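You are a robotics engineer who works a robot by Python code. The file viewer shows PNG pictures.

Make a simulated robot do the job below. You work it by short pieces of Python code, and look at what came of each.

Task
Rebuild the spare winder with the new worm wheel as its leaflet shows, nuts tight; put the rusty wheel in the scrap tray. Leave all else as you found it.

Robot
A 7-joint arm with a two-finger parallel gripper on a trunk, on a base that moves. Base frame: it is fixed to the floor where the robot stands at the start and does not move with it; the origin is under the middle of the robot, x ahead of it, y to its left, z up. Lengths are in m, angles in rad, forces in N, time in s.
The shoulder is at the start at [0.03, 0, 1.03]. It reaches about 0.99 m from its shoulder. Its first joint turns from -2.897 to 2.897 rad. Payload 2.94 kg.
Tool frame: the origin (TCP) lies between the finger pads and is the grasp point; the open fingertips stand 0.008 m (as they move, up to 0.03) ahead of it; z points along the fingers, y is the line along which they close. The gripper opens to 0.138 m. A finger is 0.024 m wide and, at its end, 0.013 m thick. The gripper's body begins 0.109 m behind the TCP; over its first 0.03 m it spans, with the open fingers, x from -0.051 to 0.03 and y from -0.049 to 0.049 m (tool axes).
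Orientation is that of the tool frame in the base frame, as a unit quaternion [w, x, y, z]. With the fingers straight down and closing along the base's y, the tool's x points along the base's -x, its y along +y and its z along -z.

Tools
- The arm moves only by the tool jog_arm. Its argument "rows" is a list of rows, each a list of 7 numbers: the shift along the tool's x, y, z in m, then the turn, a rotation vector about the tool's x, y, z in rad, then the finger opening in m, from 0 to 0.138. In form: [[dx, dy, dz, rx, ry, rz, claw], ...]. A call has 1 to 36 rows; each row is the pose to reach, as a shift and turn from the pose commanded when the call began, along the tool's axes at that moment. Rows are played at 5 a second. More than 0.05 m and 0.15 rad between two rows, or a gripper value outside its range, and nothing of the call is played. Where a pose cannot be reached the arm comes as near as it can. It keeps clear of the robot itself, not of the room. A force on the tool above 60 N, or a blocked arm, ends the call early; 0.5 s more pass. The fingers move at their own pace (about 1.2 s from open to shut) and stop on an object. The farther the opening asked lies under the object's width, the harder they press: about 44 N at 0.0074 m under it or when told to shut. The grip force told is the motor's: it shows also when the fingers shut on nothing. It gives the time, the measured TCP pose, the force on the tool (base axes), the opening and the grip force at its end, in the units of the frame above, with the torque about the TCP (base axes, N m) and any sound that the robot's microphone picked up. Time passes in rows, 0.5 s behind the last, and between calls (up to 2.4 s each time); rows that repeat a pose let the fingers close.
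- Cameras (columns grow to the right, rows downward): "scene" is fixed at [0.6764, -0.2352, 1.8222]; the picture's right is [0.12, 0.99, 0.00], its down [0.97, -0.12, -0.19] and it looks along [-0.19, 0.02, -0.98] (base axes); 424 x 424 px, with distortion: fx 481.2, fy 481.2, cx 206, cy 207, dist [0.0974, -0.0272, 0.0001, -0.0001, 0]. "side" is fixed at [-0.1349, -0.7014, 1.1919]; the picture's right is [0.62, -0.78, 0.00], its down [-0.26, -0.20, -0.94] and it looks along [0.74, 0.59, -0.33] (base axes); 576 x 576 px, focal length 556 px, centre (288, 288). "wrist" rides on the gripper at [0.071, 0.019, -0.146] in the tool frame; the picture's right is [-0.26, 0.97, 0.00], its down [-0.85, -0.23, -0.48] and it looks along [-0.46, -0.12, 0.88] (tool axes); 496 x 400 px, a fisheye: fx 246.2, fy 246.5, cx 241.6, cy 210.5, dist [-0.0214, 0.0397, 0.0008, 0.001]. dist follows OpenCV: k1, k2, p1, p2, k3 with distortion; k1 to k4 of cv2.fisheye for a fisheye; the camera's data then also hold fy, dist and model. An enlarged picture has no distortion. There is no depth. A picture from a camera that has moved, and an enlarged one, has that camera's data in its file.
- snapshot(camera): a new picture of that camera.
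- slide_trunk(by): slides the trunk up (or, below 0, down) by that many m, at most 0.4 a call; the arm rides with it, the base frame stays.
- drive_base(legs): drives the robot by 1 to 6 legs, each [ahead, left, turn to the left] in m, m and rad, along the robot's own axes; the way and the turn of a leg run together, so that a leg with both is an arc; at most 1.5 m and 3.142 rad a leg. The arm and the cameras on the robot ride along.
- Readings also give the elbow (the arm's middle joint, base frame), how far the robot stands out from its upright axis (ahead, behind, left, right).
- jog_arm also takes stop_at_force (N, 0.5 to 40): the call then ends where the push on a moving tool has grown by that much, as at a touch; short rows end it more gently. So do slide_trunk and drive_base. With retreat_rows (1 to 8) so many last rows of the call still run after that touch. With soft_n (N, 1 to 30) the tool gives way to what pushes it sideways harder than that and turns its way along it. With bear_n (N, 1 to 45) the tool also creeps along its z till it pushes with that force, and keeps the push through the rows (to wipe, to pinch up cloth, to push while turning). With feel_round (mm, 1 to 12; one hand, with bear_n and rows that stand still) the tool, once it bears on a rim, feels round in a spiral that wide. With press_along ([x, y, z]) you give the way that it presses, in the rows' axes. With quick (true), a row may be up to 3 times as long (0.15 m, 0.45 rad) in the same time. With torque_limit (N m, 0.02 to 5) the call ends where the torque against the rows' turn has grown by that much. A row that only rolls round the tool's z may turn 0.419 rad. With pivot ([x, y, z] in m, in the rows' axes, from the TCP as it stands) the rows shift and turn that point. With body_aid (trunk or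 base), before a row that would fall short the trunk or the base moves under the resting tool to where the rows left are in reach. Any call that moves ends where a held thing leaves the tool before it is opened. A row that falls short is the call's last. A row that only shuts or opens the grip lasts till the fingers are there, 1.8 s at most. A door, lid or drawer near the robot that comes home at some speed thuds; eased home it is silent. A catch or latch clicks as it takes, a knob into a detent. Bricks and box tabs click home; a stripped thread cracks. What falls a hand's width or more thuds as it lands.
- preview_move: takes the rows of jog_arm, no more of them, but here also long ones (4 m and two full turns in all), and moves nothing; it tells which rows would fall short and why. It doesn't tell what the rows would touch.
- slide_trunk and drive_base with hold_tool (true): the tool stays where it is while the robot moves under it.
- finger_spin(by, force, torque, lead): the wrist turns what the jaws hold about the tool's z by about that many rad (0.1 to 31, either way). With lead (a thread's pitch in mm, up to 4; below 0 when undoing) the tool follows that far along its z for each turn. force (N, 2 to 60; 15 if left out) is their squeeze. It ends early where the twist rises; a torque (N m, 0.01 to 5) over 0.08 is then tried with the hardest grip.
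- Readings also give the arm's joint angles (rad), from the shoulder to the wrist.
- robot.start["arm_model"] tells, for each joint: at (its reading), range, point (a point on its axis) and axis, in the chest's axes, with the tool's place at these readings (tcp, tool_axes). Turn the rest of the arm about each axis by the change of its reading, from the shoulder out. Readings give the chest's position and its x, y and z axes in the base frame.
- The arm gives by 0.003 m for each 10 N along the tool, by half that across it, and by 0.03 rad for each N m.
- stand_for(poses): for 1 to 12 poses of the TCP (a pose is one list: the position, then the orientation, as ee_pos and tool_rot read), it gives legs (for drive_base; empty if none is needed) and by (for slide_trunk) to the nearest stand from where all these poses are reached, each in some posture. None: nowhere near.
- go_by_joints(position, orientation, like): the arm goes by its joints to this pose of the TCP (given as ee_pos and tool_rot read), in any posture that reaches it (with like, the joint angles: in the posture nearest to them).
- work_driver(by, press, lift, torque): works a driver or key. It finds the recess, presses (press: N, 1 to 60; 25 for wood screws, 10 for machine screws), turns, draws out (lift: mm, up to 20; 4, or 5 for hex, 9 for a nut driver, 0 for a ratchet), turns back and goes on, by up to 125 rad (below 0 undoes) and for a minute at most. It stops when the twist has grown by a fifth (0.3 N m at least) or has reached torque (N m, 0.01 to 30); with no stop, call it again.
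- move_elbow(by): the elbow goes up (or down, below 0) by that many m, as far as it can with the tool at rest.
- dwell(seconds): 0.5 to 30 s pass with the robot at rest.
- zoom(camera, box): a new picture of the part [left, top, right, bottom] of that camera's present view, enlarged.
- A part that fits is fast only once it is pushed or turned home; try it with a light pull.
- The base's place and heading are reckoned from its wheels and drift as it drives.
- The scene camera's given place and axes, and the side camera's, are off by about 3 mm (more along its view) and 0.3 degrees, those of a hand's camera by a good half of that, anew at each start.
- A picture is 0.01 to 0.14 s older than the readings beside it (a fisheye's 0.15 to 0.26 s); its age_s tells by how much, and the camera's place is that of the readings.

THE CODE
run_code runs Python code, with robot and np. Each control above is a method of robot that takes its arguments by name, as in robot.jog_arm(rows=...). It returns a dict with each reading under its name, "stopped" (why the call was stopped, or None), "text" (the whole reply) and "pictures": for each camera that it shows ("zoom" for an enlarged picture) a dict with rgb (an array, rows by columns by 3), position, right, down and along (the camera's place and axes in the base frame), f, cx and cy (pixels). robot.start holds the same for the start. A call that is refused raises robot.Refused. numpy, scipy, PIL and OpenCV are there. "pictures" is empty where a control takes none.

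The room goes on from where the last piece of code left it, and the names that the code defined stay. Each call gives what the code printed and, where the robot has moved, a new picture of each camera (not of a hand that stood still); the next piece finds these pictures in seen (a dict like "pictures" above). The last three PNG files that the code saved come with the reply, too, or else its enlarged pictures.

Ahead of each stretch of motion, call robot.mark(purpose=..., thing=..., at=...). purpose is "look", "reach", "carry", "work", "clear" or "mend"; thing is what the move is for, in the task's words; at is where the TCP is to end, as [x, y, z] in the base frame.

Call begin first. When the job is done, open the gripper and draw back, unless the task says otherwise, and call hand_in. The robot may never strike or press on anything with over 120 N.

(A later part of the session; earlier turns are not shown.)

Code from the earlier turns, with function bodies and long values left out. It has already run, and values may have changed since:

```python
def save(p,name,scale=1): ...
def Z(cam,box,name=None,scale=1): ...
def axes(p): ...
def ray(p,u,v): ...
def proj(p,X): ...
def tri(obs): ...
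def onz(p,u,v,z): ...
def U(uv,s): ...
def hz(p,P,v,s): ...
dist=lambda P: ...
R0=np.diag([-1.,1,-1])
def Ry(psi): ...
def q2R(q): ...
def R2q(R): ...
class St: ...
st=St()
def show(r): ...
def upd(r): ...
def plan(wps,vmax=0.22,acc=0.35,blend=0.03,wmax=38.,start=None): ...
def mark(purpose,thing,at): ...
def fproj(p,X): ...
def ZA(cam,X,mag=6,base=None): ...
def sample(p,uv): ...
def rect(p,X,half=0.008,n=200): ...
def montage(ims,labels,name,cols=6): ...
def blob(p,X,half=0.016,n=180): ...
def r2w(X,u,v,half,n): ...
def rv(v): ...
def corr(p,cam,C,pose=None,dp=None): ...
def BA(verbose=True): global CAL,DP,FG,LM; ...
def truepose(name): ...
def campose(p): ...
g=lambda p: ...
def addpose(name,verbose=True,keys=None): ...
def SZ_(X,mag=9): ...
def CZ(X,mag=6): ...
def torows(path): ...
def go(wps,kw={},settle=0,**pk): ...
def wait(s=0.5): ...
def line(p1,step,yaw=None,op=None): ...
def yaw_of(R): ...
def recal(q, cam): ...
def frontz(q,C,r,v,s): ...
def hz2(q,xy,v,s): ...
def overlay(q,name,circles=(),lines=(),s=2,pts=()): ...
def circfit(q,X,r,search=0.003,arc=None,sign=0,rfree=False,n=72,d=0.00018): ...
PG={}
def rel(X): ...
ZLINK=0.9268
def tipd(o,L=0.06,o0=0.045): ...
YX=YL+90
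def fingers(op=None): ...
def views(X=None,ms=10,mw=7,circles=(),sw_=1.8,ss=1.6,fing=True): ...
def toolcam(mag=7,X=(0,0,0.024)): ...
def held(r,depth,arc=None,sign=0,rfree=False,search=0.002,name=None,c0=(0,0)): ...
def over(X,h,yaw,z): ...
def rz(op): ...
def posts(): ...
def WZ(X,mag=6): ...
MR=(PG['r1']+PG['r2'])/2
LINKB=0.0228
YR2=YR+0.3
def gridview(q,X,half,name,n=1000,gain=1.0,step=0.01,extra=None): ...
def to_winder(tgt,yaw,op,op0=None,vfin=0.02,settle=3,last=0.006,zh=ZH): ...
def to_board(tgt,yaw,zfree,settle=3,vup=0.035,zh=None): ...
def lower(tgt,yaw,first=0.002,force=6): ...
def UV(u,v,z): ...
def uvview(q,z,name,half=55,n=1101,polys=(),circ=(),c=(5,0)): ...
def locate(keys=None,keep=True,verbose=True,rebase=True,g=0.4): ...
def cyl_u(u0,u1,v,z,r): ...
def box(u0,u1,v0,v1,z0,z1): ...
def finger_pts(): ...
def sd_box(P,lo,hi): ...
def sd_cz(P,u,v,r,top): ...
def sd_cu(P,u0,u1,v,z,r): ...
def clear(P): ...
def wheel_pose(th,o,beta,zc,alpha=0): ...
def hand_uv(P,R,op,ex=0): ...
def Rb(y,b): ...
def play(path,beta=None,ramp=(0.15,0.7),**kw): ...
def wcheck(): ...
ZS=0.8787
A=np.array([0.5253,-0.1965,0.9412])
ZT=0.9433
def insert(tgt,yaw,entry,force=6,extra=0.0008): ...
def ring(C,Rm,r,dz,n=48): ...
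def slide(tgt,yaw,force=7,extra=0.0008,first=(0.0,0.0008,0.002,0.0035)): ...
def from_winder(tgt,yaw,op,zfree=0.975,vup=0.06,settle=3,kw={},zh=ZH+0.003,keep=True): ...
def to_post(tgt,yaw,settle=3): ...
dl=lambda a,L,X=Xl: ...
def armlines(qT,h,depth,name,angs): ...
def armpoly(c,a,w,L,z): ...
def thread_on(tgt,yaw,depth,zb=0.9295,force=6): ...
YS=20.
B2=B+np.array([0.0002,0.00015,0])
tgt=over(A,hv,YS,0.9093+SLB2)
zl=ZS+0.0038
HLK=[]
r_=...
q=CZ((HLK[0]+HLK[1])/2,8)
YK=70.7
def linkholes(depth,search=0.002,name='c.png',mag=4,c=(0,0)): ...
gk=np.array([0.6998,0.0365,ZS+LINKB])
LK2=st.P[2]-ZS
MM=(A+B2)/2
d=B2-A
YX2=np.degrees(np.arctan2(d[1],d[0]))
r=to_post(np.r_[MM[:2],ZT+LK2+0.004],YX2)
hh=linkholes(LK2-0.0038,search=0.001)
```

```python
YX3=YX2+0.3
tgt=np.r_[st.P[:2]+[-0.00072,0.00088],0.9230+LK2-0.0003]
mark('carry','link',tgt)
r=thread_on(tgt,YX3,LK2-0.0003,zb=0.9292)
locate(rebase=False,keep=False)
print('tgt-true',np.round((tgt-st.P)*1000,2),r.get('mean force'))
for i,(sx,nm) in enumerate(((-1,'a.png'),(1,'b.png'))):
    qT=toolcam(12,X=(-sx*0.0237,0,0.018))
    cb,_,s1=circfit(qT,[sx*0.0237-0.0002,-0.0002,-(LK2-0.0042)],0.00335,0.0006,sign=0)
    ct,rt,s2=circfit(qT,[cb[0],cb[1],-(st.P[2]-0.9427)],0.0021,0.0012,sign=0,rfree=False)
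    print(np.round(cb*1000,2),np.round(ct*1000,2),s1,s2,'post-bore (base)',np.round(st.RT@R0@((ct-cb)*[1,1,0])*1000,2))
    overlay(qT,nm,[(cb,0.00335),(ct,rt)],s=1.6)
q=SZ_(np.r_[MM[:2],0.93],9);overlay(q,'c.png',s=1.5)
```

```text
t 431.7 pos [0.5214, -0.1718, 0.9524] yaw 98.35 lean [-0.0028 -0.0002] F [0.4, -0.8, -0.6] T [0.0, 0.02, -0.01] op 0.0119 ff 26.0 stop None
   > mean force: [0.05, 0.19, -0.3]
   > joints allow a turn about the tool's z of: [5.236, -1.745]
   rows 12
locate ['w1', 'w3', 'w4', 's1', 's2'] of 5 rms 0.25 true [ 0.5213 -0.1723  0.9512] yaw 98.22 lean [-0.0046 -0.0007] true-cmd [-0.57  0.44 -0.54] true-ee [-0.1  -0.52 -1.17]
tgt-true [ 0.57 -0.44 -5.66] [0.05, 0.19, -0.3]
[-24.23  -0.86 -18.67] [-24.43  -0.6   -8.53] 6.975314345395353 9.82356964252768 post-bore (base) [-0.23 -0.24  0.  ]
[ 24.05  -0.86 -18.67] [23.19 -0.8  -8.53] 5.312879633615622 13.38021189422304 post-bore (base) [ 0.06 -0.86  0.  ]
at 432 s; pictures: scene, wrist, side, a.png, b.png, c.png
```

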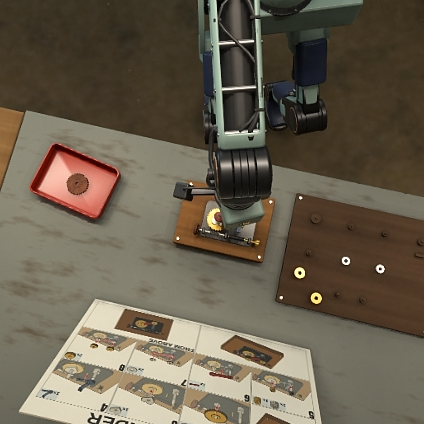

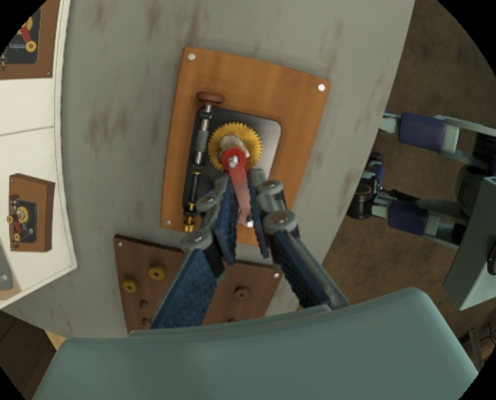

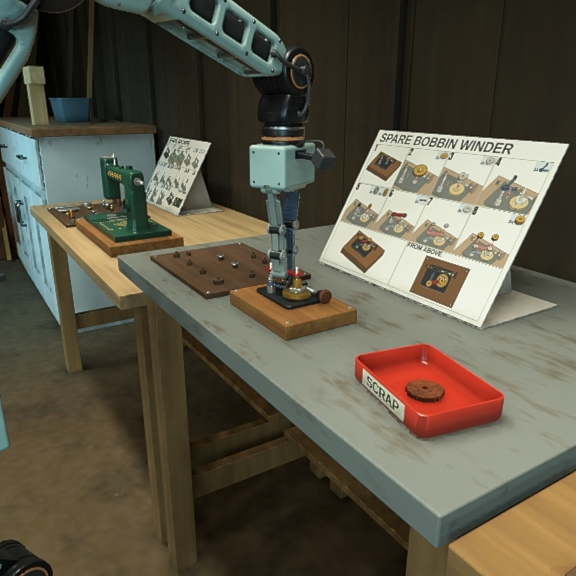

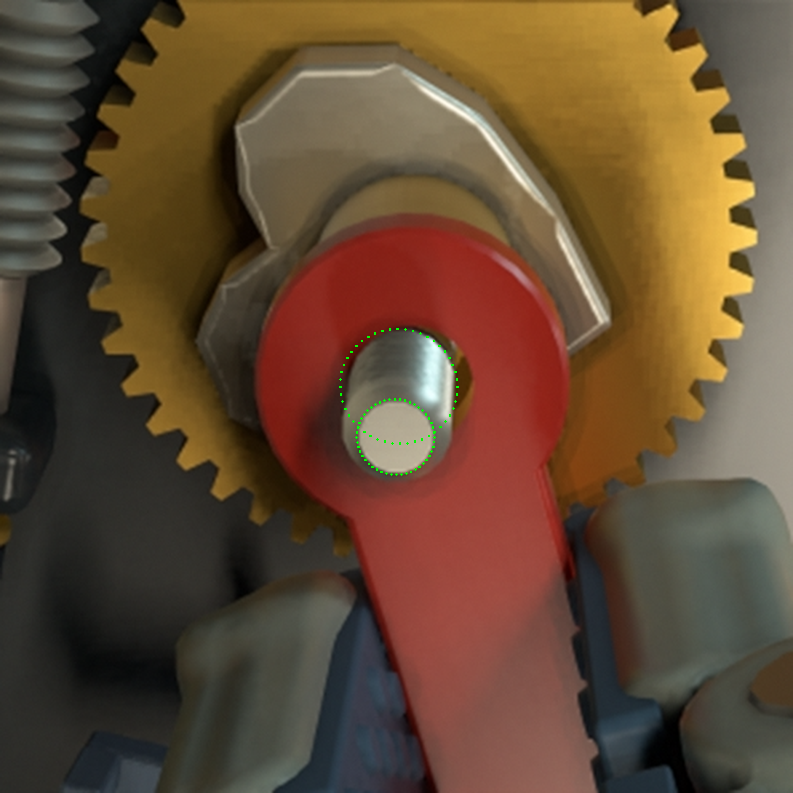

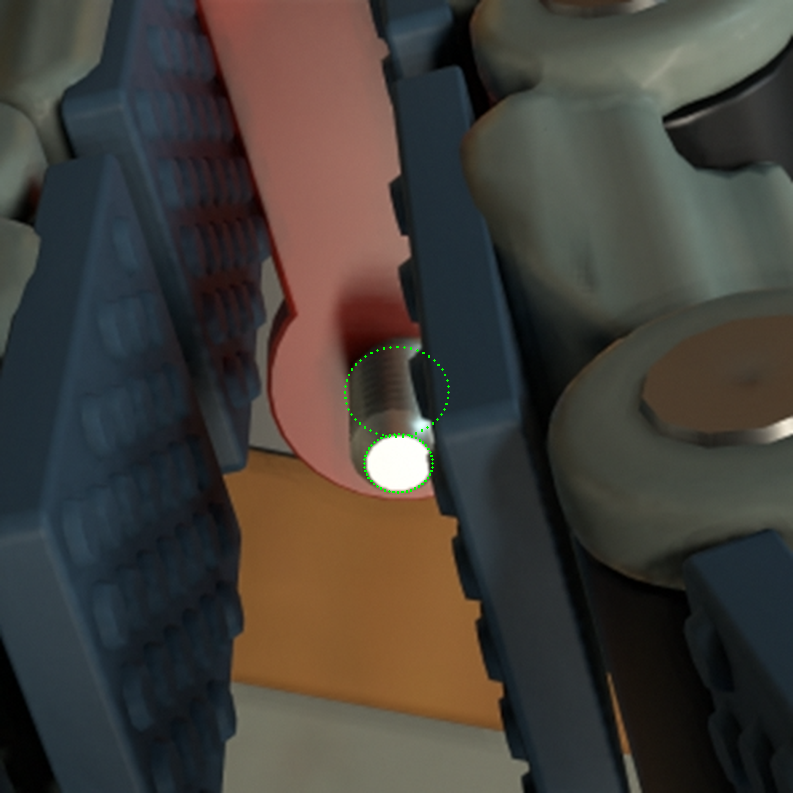

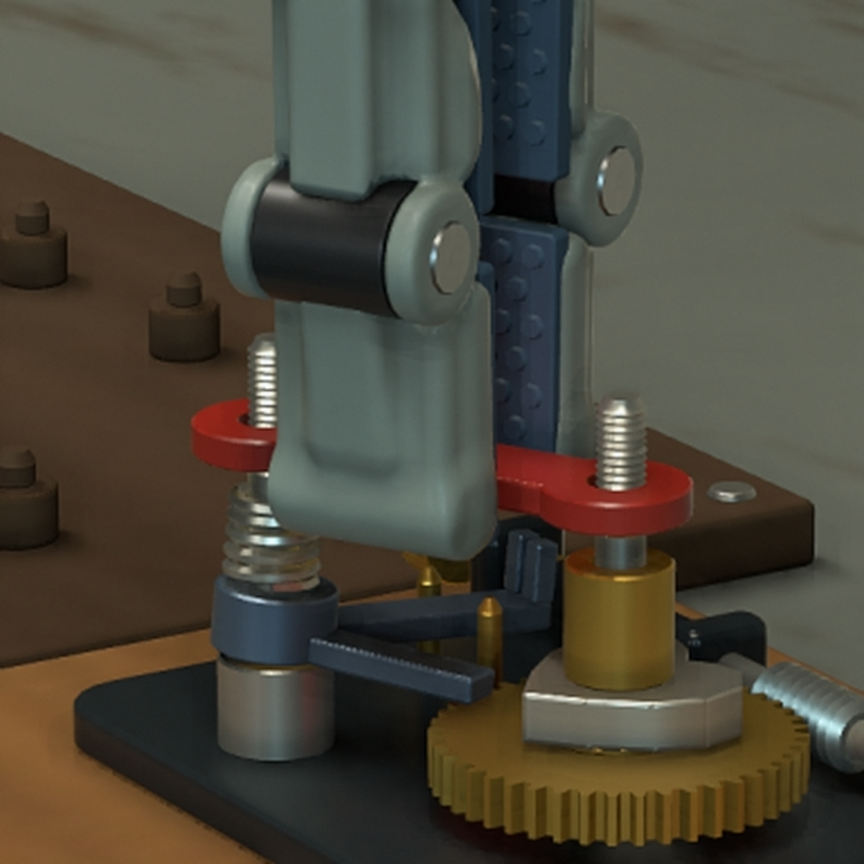

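```python
st.cp=st.P.copy()
tg2=np.r_[st.P[:2]+[0.00052,-0.00028],tgt[2]]
zs=[st.P[2]-0.0002,st.P[2]-0.0012,st.P[2]-0.0026,tg2[2]+0.0016,tg2[2]+0.0005,tg2[2]-0.0004,tg2[2]-0.0008]
r=play([(np.r_[tg2[:2],z],YX3,st.op) for z in zs],stop_at_force=5)
if r['stopped']: st.cp=np.r_[tg2[:2],st.p[2]-0.0006]
locate(rebase=False,keep=False)
print('tgt-true',np.round((tg2-st.P)*1000,2))
views(np.r_[MM[:2],0.925],ms=10,mw=4,circles=[(np.r_[P_[:2],ZLINK],0.009) for P_ in(A,B2)])
WQ=[]
for k in('q2','q3'):
    X=np.r_[PG[k][:2],ZS+0.0016];q=CZ(X,10);c,r_,s_=circfit(q,X,0.008,0.002,sign=1,rfree=True);print(k,c,r_,s_);WQ.append(c)
```

```text
t 433.4 pos [0.5216, -0.1732, 0.9502] yaw 98.35 lean [-0.0028 -0.0002] F [0.2, 0.4, 0.6] T [0.05, 0.0, 0.0] op 0.0119 ff 26.2 stop stopped in row 6: the force on the tool changed by as much as was asked; the commanded pose now lies on the row's line, as far along as the tool got
   > joints allow a turn about the tool's z of: [5.236, -1.745]
   > stopped in row 6: the force on the tool changed by as much as was asked; the commanded pose now lies on the row's line, as far along as the tool got
   rows 7
locate ['w1', 'w3', 'w4', 's1', 's2'] of 5 rms 0.31 true [ 0.5216 -0.1731  0.9493] yaw 98.25 lean [-0.0045 -0.    ] true-cmd [-0.24 -0.53 -0.32] true-ee [-0.03  0.07 -0.92]
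tgt-true [ 0.24  0.53 -3.71]
q2 [0.6311 0.0393 0.8803] 0.007750000000000001 10.405580980565603
q3 [0.6535 0.101  0.8803] 0.007750000000000001 10.483917740685012
at 433 s; pictures: scene, wrist, side, b.png, a.png
```

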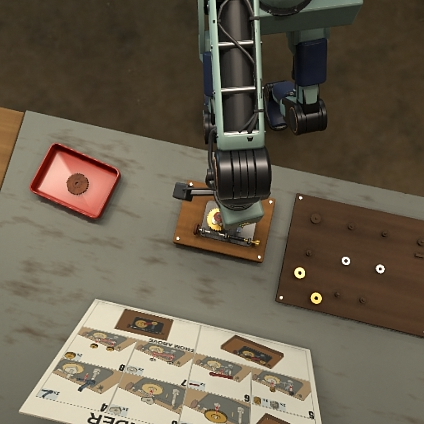

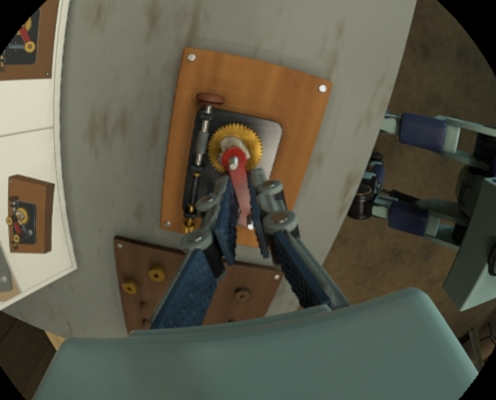

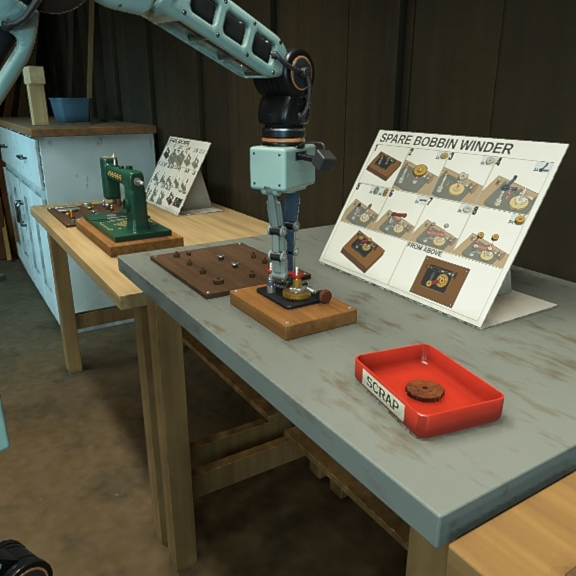

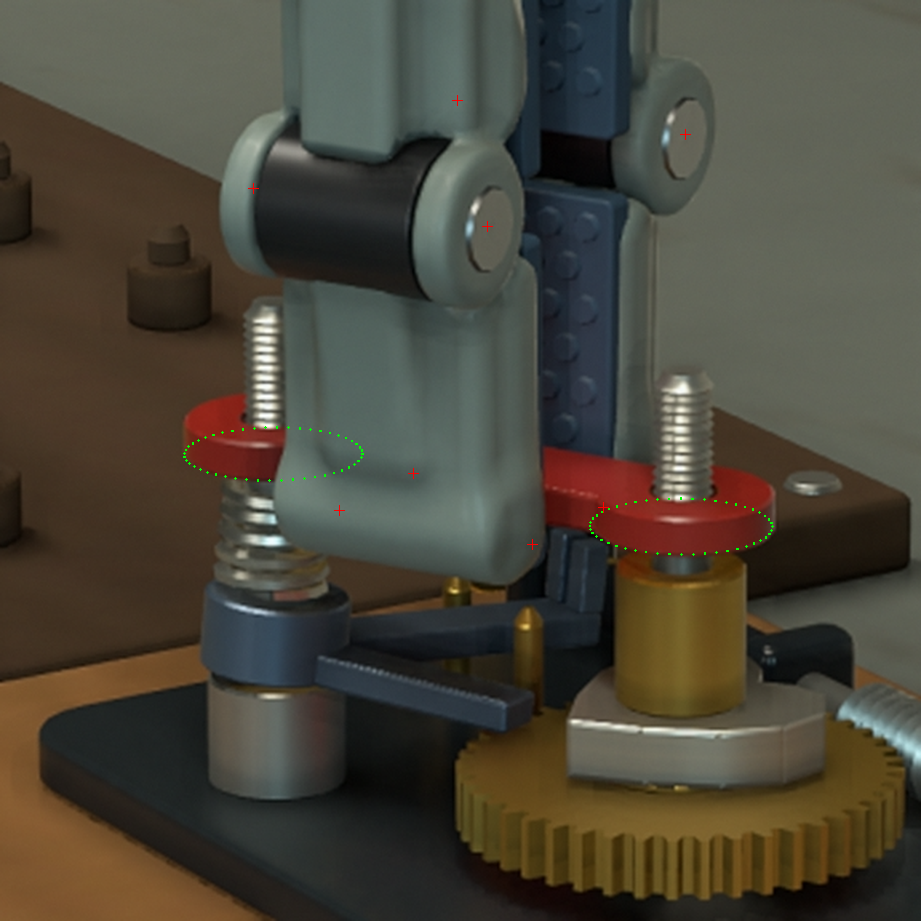

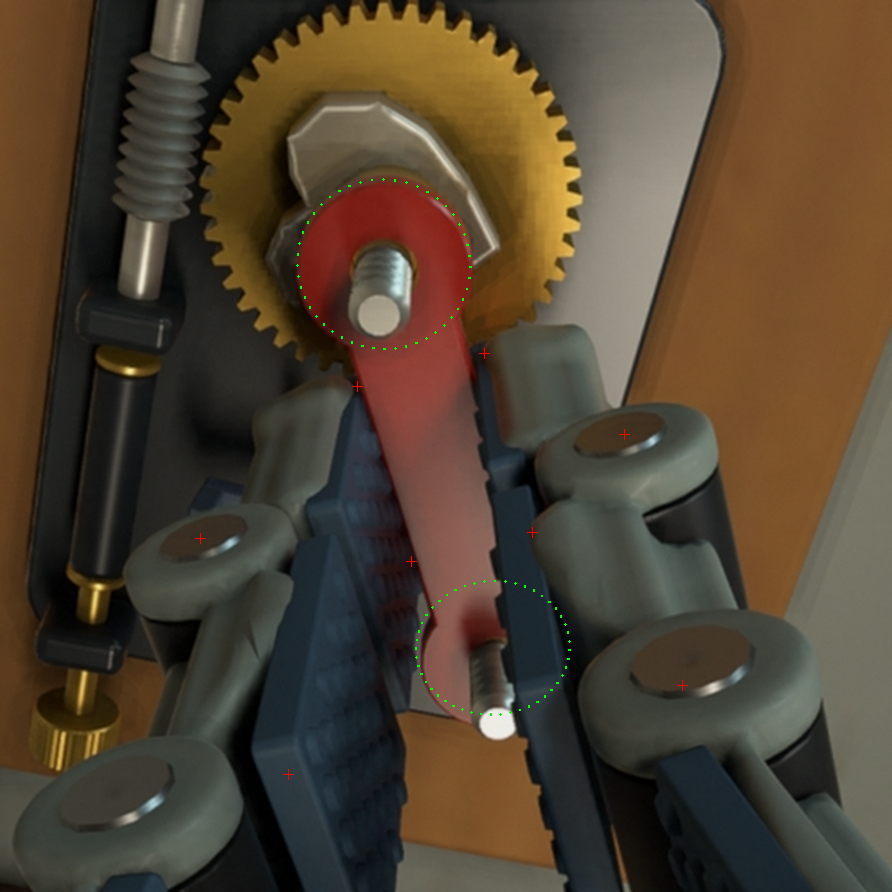

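```python
for i,(sx,nm) in enumerate(((-1,'a.png'),(1,'b.png'))):
    qT=toolcam(16,X=(-sx*0.0237,0,0.018))
    ce,re,s1=circfit(qT,[sx*0.0237-0.0002,-0.0002,-(LK2-0.0042)],0.00885,0.0008,sign=0,arc=[(-130,-50),(40,110)] if sx<0 else [(-140,-10)])
    ct,rt,s2=circfit(qT,[ce[0],ce[1],-(st.P[2]-0.9427)],0.0021,0.0012,sign=0,rfree=False)
    print(np.round(ce*1000,2),np.round(ct*1000,2),s1,s2,'post-eye (base)',np.round(st.RT@R0@((ct-ce)*[1,1,0])*1000,2))
    overlay(qT,nm,[(ce,0.00335),(ce,re),(ct,rt)],s=1.9)
q=SZ_(np.r_[A[:2],0.93],22);overlay(q,'c.png',s=1.5)
```

```text
[-23.87  -0.2  -18.67] [-23.57  -0.44  -6.58] 6.245292351255741 9.732492467287901 post-eye (base) [ 0.19  0.33 -0.  ]
[ 23.62   0.08 -18.67] [24.04 -0.66 -6.58] 7.807519428276824 12.962409049590434 post-eye (base) [ 0.67  0.52 -0.  ]
at 433 s; pictures: a.png, b.png, c.png
```

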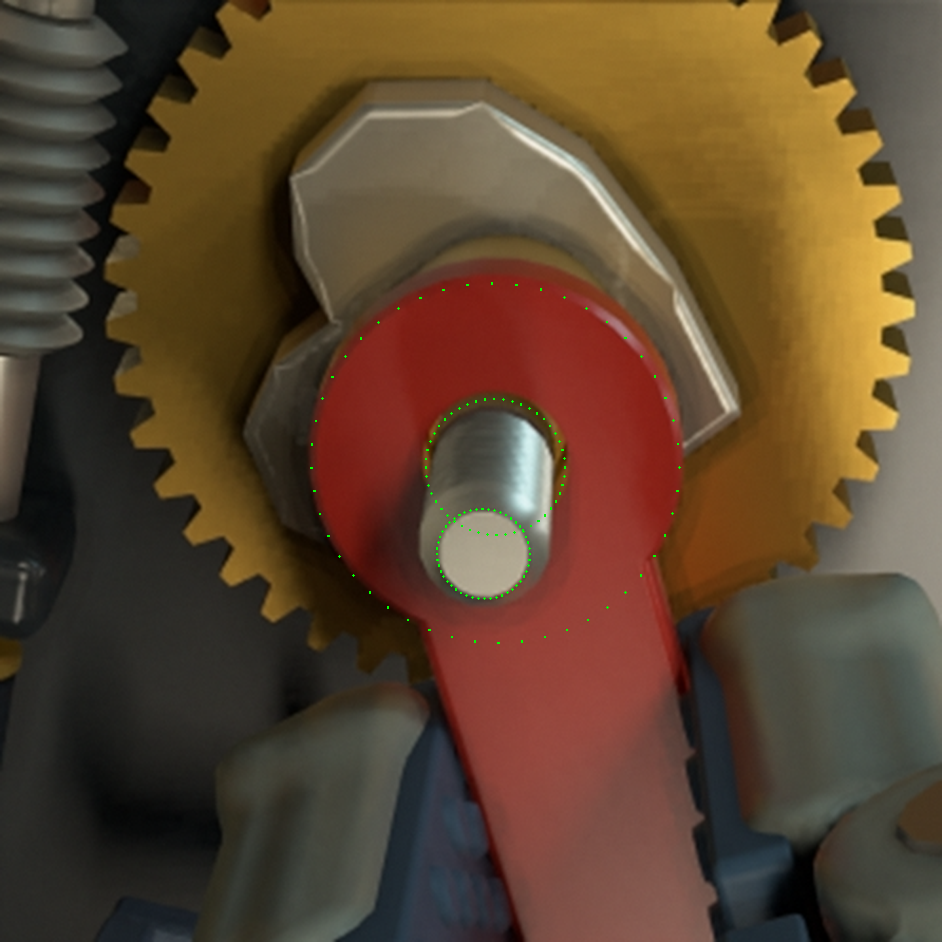

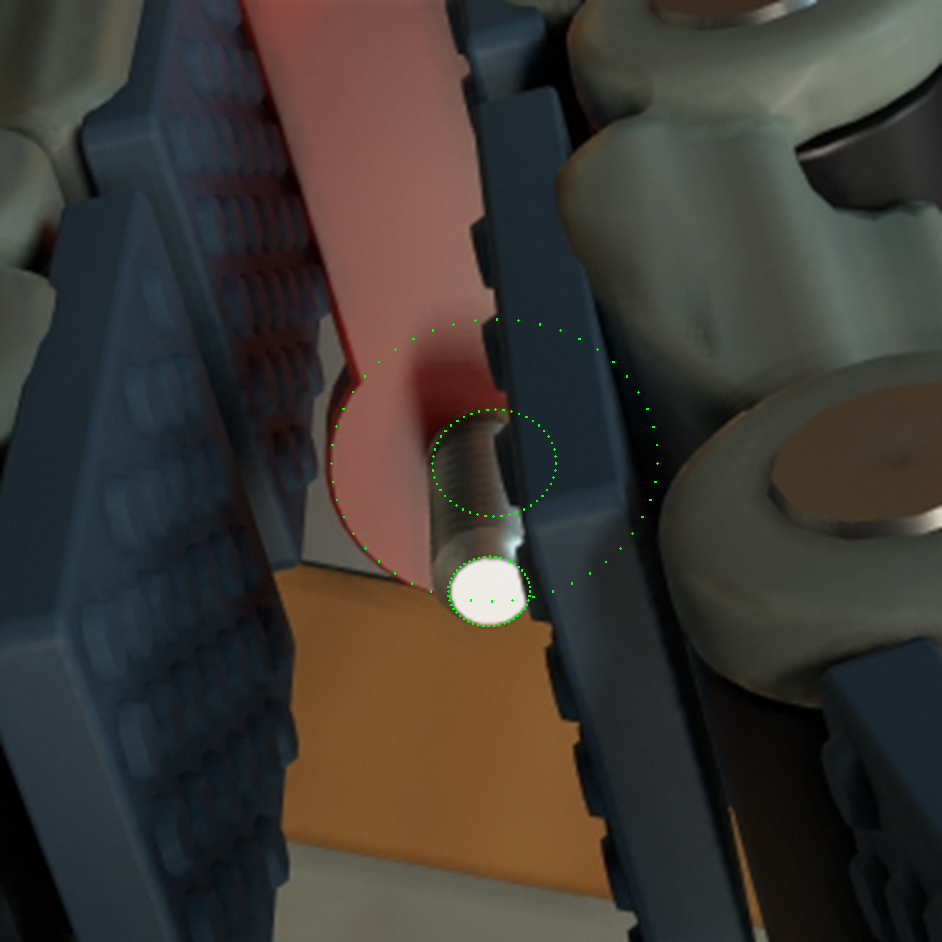

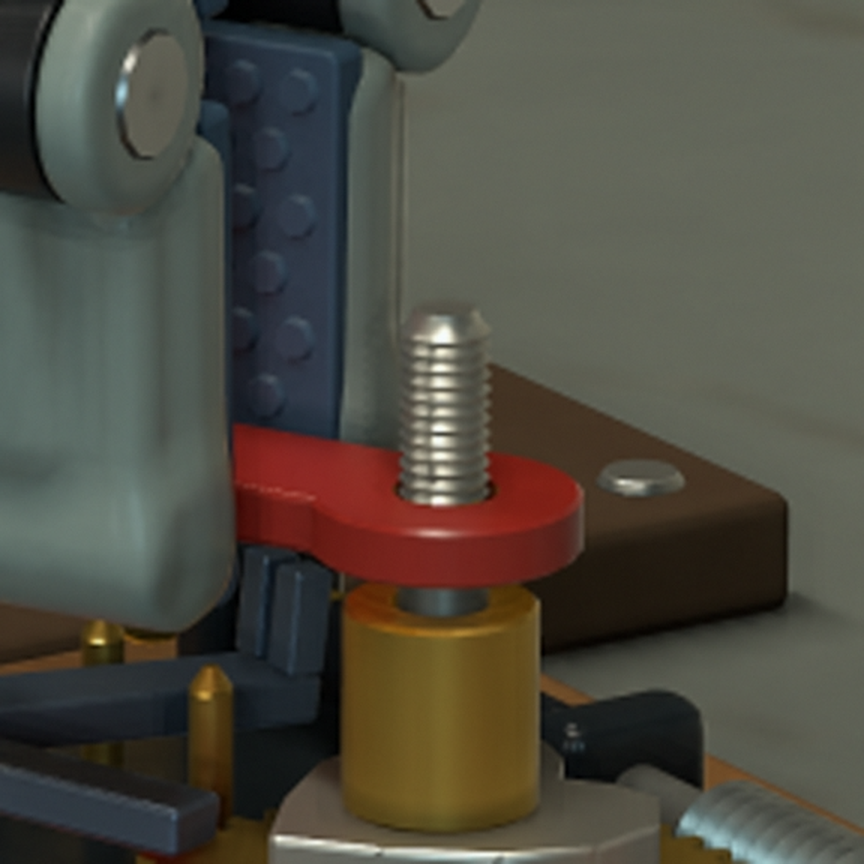

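```python
st.cp=st.P.copy();YX3=YX2
tg2=np.r_[st.P[:2]+[0.00038,0.00035],tgt[2]]
zs=[st.P[2]+0.0002,st.P[2]-0.0002,st.P[2]-0.0012,tg2[2]+0.0014,tg2[2]+0.0005,tg2[2]-0.0004,tg2[2]-0.0008]
r=play([(np.r_[tg2[:2],z],YX3,st.op) for z in zs],stop_at_force=5)
if r['stopped']: st.cp=np.r_[tg2[:2],st.p[2]-0.0006]
locate(rebase=False,keep=False)
print('tgt-true',np.round((tg2-st.P)*1000,2))
views(np.r_[MM[:2],0.925],ms=10,mw=4,circles=[(np.r_[P_[:2],ZLINK],0.009) for P_ in(A,B2)])
```

```text
t 435.0 pos [0.5223, -0.172, 0.9464] yaw 98.35 lean [-0.0026 -0.003 ] F [0.1, 0.2, 0.7] T [0.0, 0.0, 0.03] op 0.0119 ff 26.2 stop None
   > joints allow a turn about the tool's z of: [5.236, -1.745]
   rows 7
locate ['w1', 'w3', 'w4', 's1', 's2'] of 5 rms 0.23 true [ 0.5223 -0.1726  0.9457] yaw 98.24 lean [-0.0041 -0.001 ] true-cmd [0.38 0.23 0.91] true-ee [ 0.03 -0.55 -0.72]
tgt-true [-0.38 -0.23 -0.11]
at 435 s; pictures: scene, wrist, side, b.png, a.png
```

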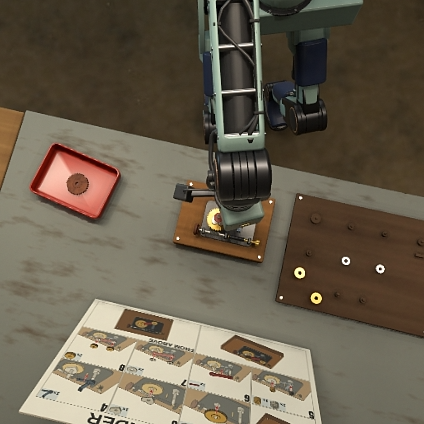

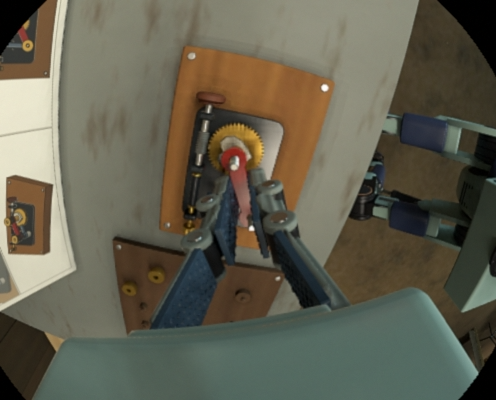

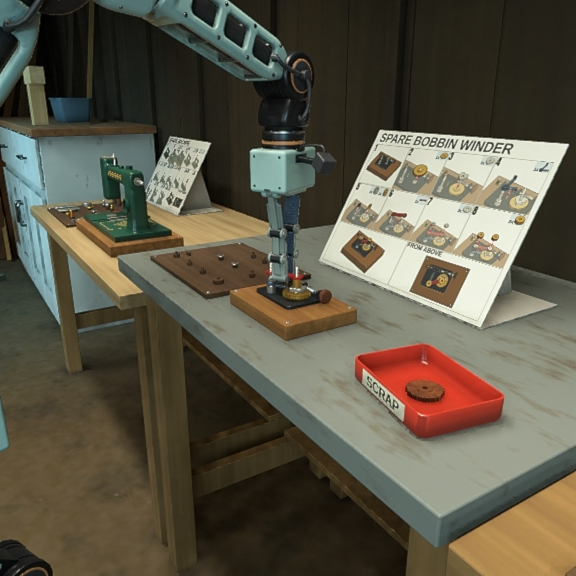

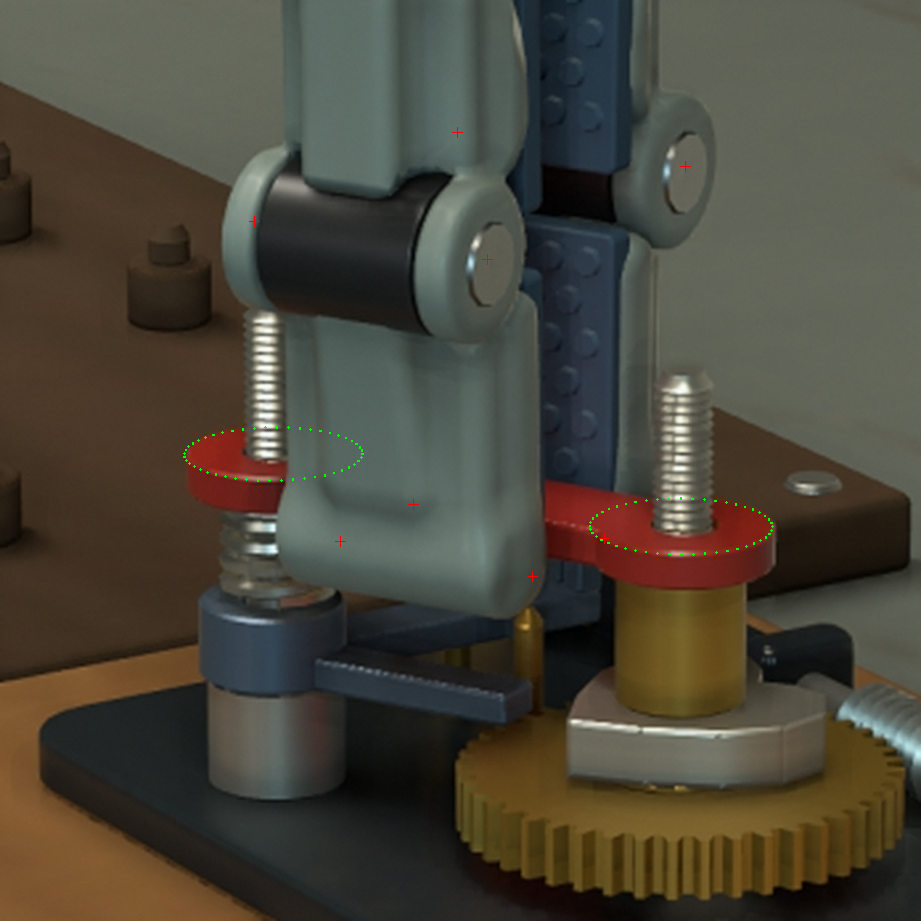

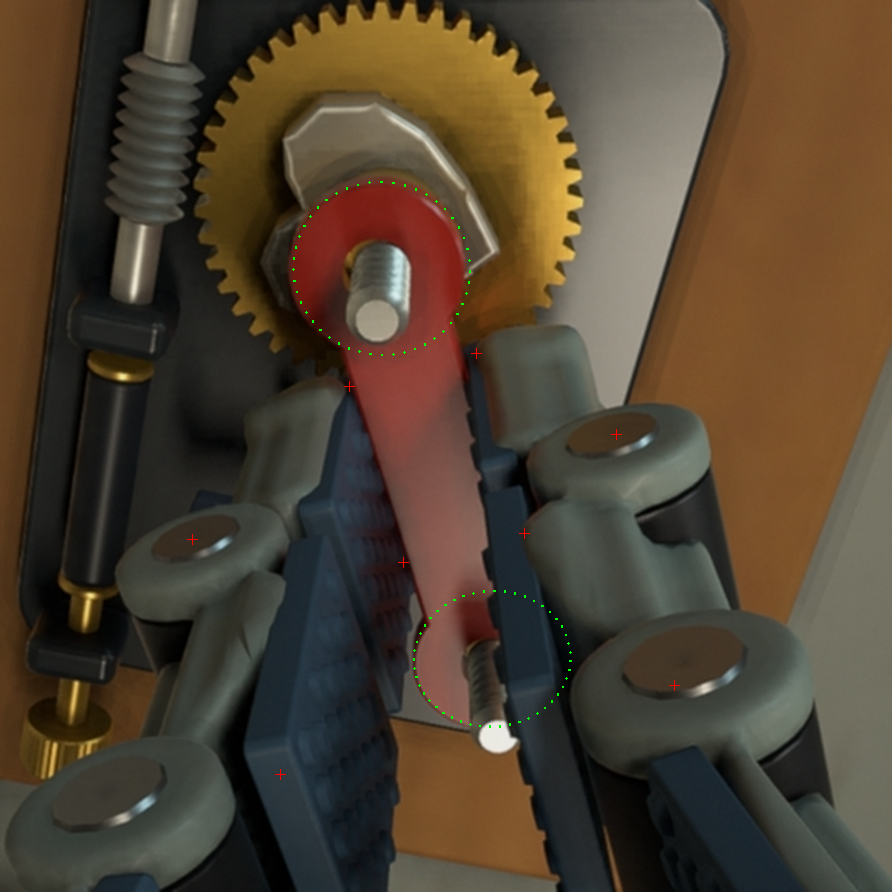

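```python
print(rz(0.016),rz(0.0215))
mark('clear','link',st.cp+[0,0,0.035])
play([(st.cp+[0,0,0.0008],YX3,0.020)])
YW=98.0
gw=np.array([0.6312,0.0390,ZS+0.0016+0.0240])
mark('reach','washer',gw)
r=from_winder(gw+[0,0,0.0012],YW,0.0225)
locate()
h=held(0.0078,st.P[2]-(ZS+0.0016),sign=1,name='c.png',search=0.002)
print('washer in base',st.P+st.RT@h)
views(np.r_[gw[:2],0.882],ms=16,mw=6,circles=[(st.P+st.RT@h,0.008)])
```

```text
0.02487419449233351 0.02549086653027663
t 435.6 pos [0.5222, -0.172, 0.9463] yaw 97.87 lean [-0.0011 -0.0043] F [-0.3, 0.1, 0.6] T [0.02, 0.0, 0.03] op 0.0197 ff 0.0 stop None
   > joints allow a turn about the tool's z of: [5.236, -1.745]
   rows 1
t 439.1 pos [0.6309, 0.0397, 0.9055] yaw 98.19 lean [-0.0002  0.0028] F [0.5, -0.2, -0.5] T [0.02, -0.01, -0.01] op 0.0216 ff 0.0 stop None
   > mean force: [-0.1, -0.35, -0.14]
   > joints allow a turn about the tool's z of: [4.887, -1.92]
   rows 17
locate ['s1', 's2', 's3'] of 3 rms 0.12 true [0.6316 0.0396 0.9055] yaw 98.17 lean [0.001  0.0024] true-cmd [ 0.4   0.61 -0.03] true-ee [ 0.7  -0.09 -0.03]
held centre in the tool, mm [ 0.13  0.4  25.17] r 7.8
washer in base [0.6313 0.0395 0.8803]
at 439 s; pictures: scene, wrist, side, c.png, b.png, a.png
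```

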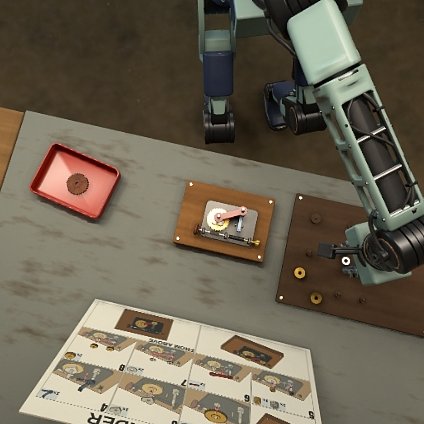

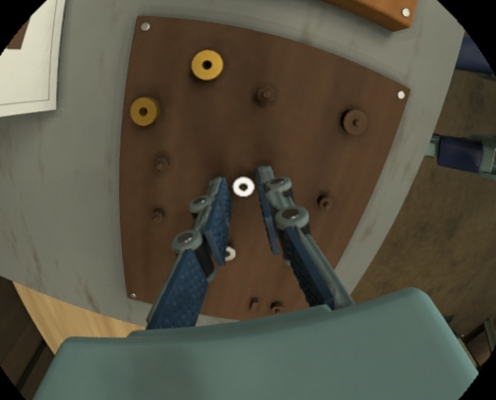

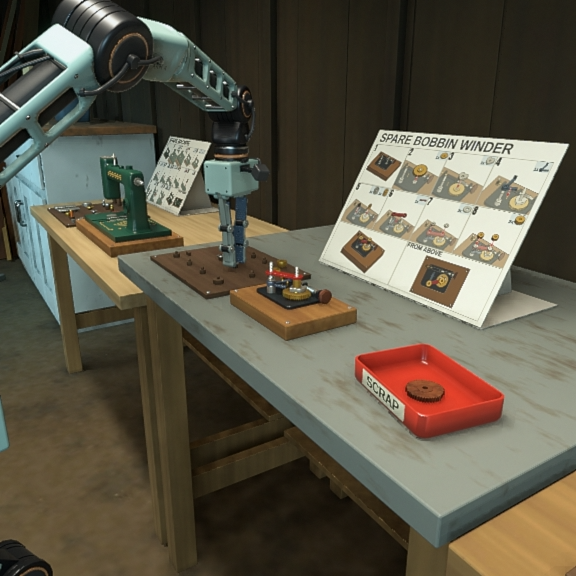

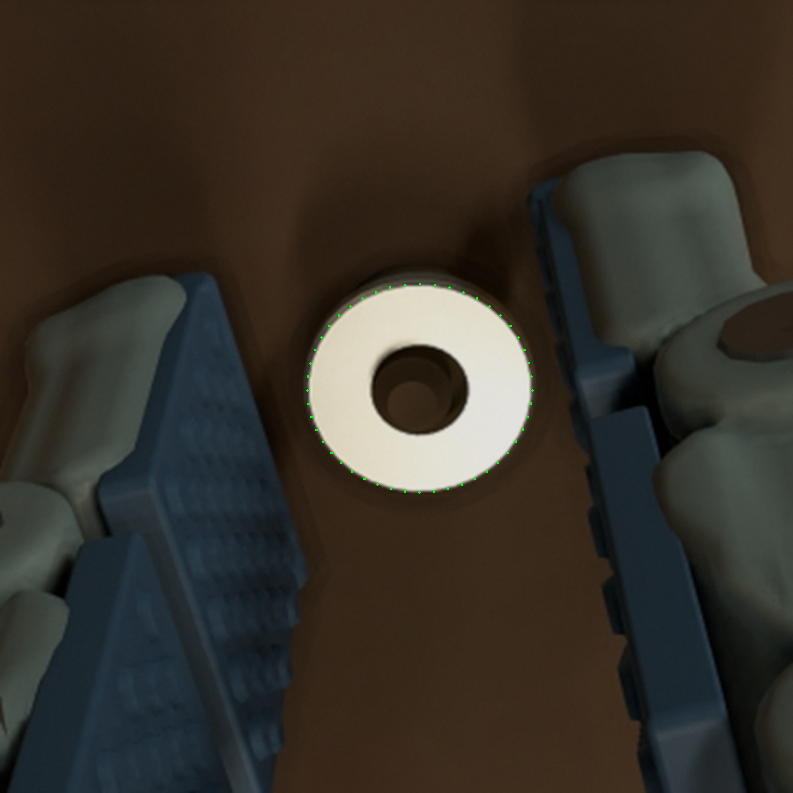

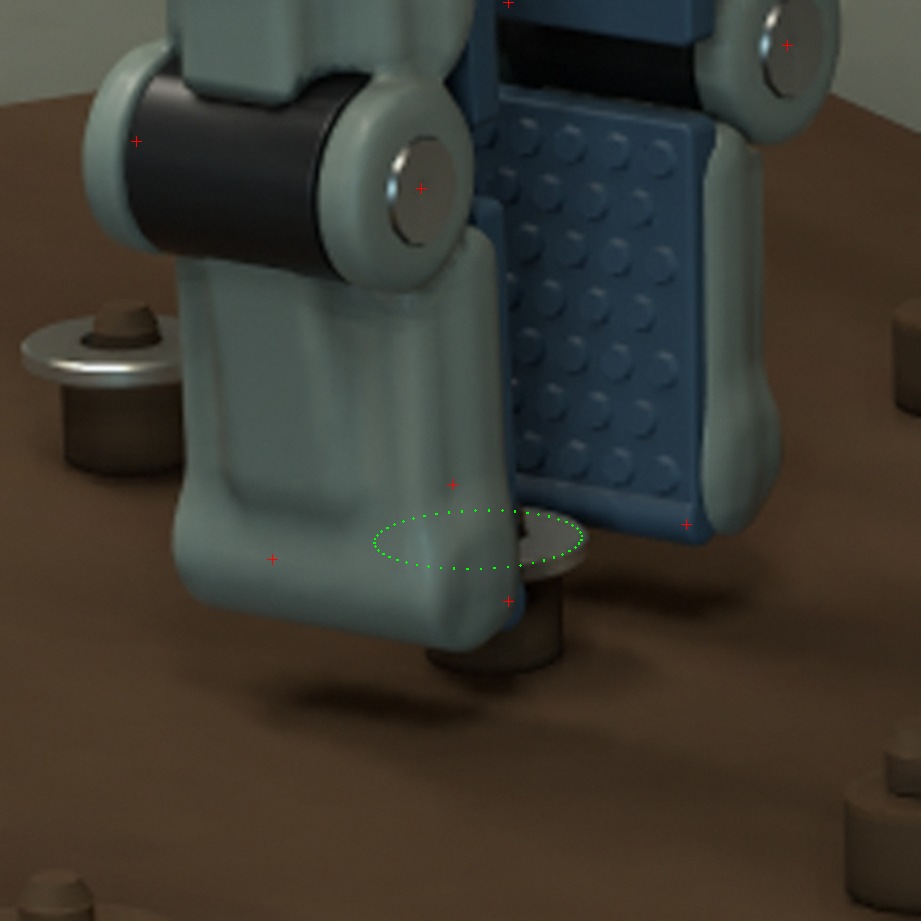

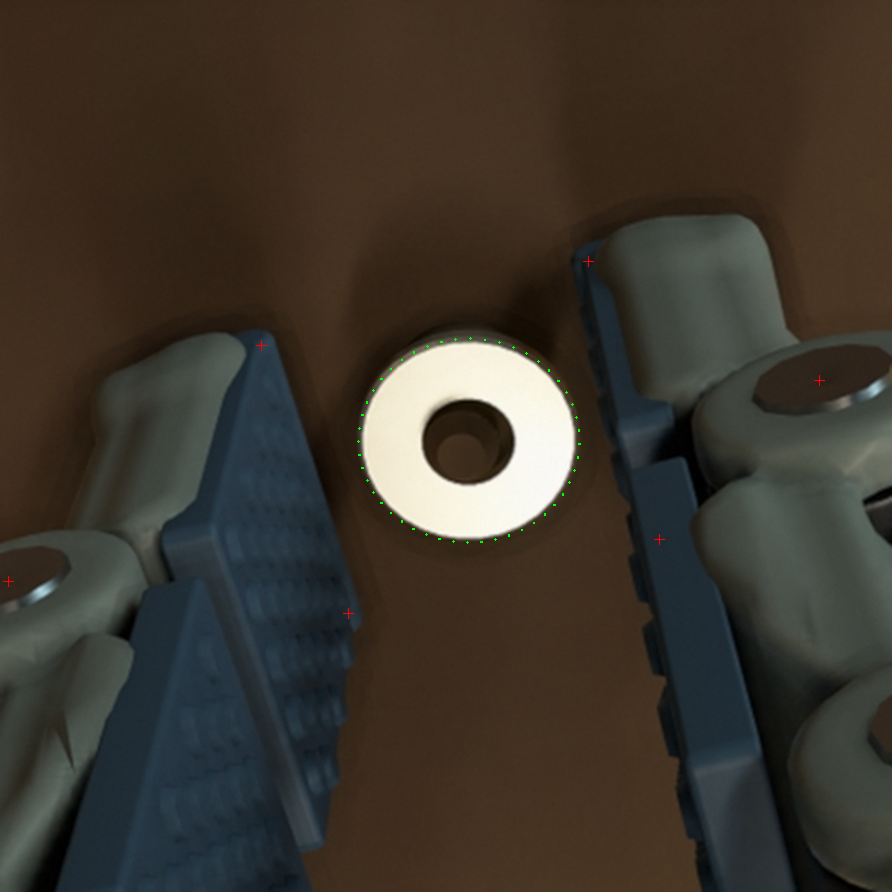

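```python
gw=np.array([0.6315,0.0395,0.9040])
mark('reach','washer',gw)
r=play([(gw,YW,0.0225),(gw,YW,0.0135),(gw,YW,0.0135)])
locate(rebase=False,keep=False)
WB=st.P[2]-ZS;print(WB)
h=held(0.0077,WB-0.0016,sign=1,arc=[(-70,70),(130,250)],name='c.png',search=0.0015)
views(np.r_[gw[:2],0.882],ms=16,mw=6,circles=[(st.P+st.RT@h,0.008)])
```

```text
t 440.4 pos [0.6314, 0.0395, 0.9053] yaw 98.19 lean [-0.0002  0.0028] F [-0.6, -1.0, -0.2] T [-0.02, 0.0, 0.05] op 0.016 ff 7.9 stop None
   > joints allow a turn about the tool's z of: [4.887, -1.92]
   rows 3
locate ['s1', 's2', 's3'] of 3 rms 0.07 true [0.6317 0.0397 0.9043] yaw 98.19 lean [0.0002 0.0033] true-cmd [0.22 0.2  0.29] true-ee [ 0.32  0.2  -1.01]
0.02558647564280403
held centre in the tool, mm [ 0.25 -0.17 23.99] r 7.7
at 440 s; pictures: scene, wrist, side, c.png, b.png, a.png
```

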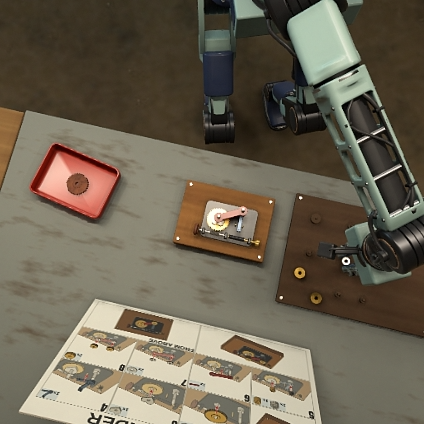

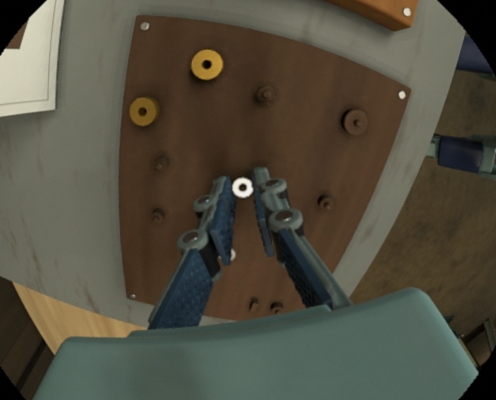

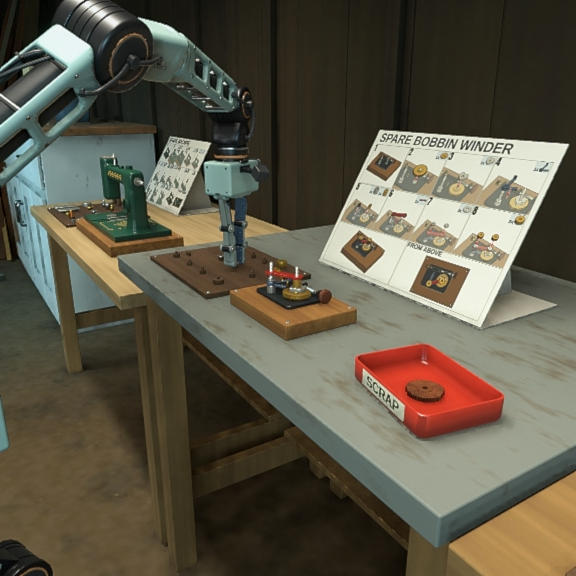

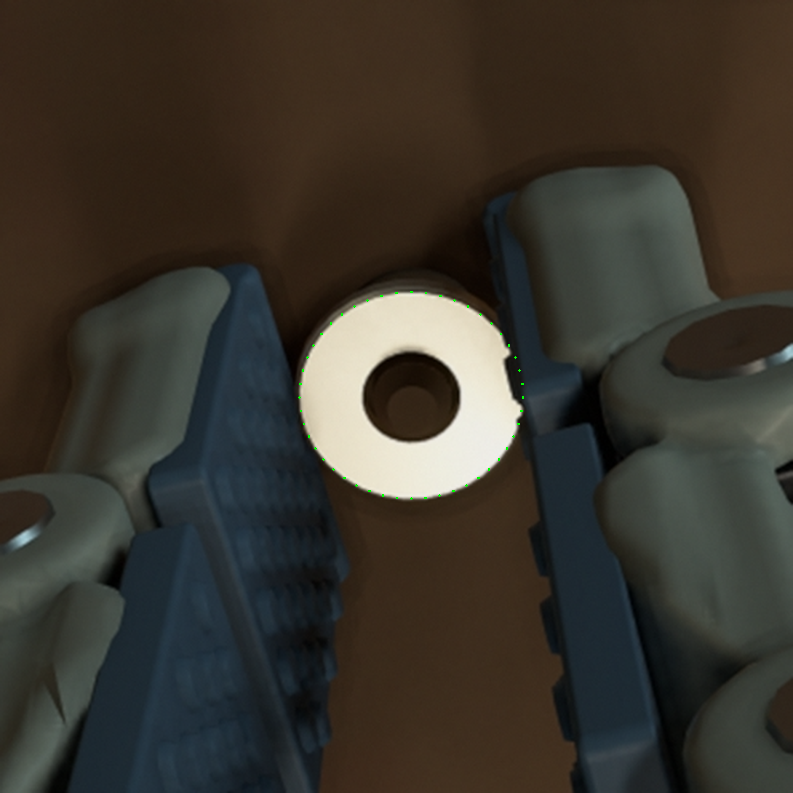

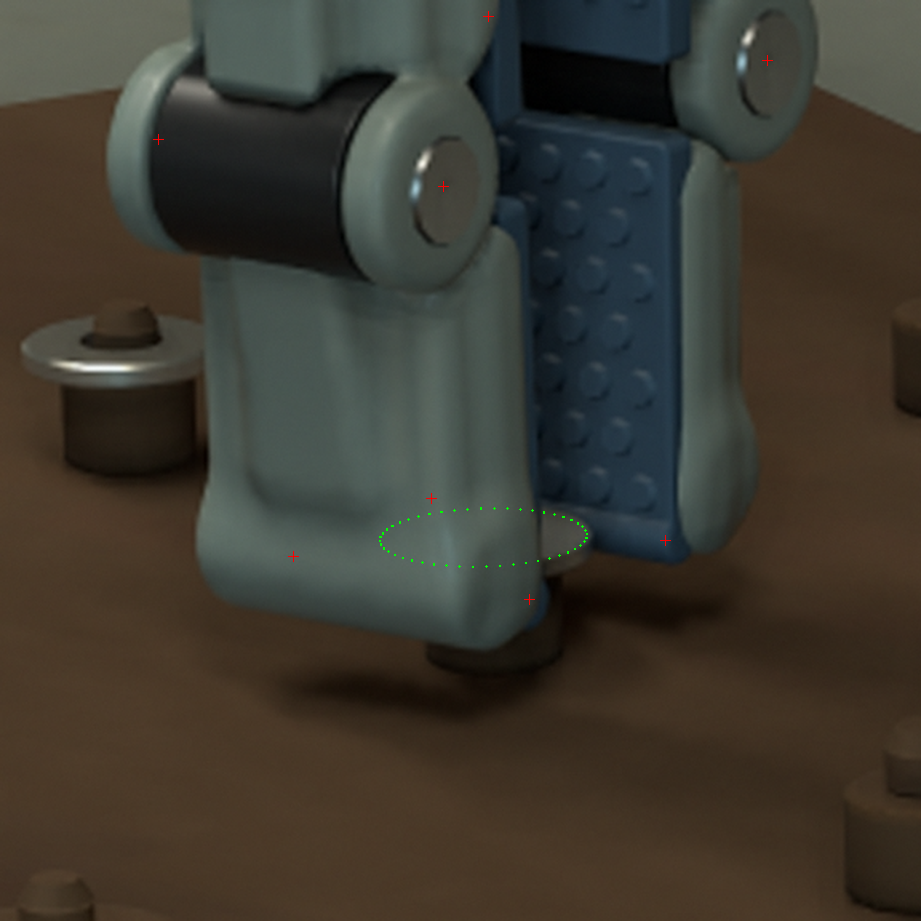

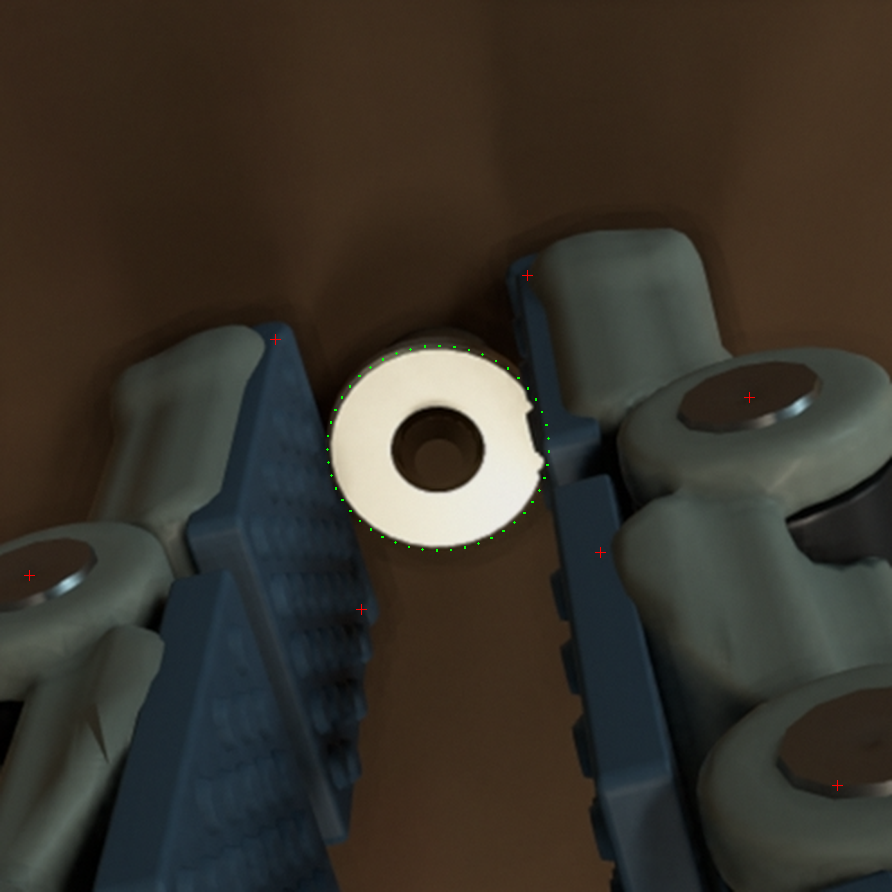

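```python
mark('carry','washer',np.r_[A[:2],ZLINK+WB+0.001])
r=to_post(np.r_[A[:2],ZT+WB+0.004],YW)
locate()
h=held(0.0077,WB-0.0016,sign=0,arc=[(-70,70),(130,250)],name='c.png',search=0.0012)
hc=st.P+st.RT@np.r_[h[:2],WB]
print('post-bore',np.round((np.r_[A[:2],ZT]-hc)*1000,2))
views(np.r_[A[:2],0.945],ms=14,mw=6,circles=[(hc,0.008),(np.r_[A[:2],0.9427],0.002,(255,0,255))])
```

```text
t 443.9 pos [0.5237, -0.1977, 0.973] yaw 98.19 lean [-0.0002  0.0028] F [0.0, -0.4, -0.6] T [-0.02, -0.01, 0.01] op 0.016 ff 8.0 stop None
   > mean force: [-0.17, 0.04, -0.1]
   > joints allow a turn about the tool's z of: [5.236, -1.571]
   rows 17
locate ['w1', 'w3', 'w4', 's1', 's2'] of 5 rms 0.35 true [ 0.5243 -0.1968  0.9727] yaw 98.20 lean [-0.     0.002] true-cmd [-0.96 -0.35 -0.22] true-ee [ 0.64  0.85 -0.34]
held centre in the tool, mm [ 0.26 -0.18 23.99] r 7.7
post-bore [ 0.75  0.53 -3.78]
at 444 s; pictures: scene, wrist, side, c.png, b.png, a.png
```

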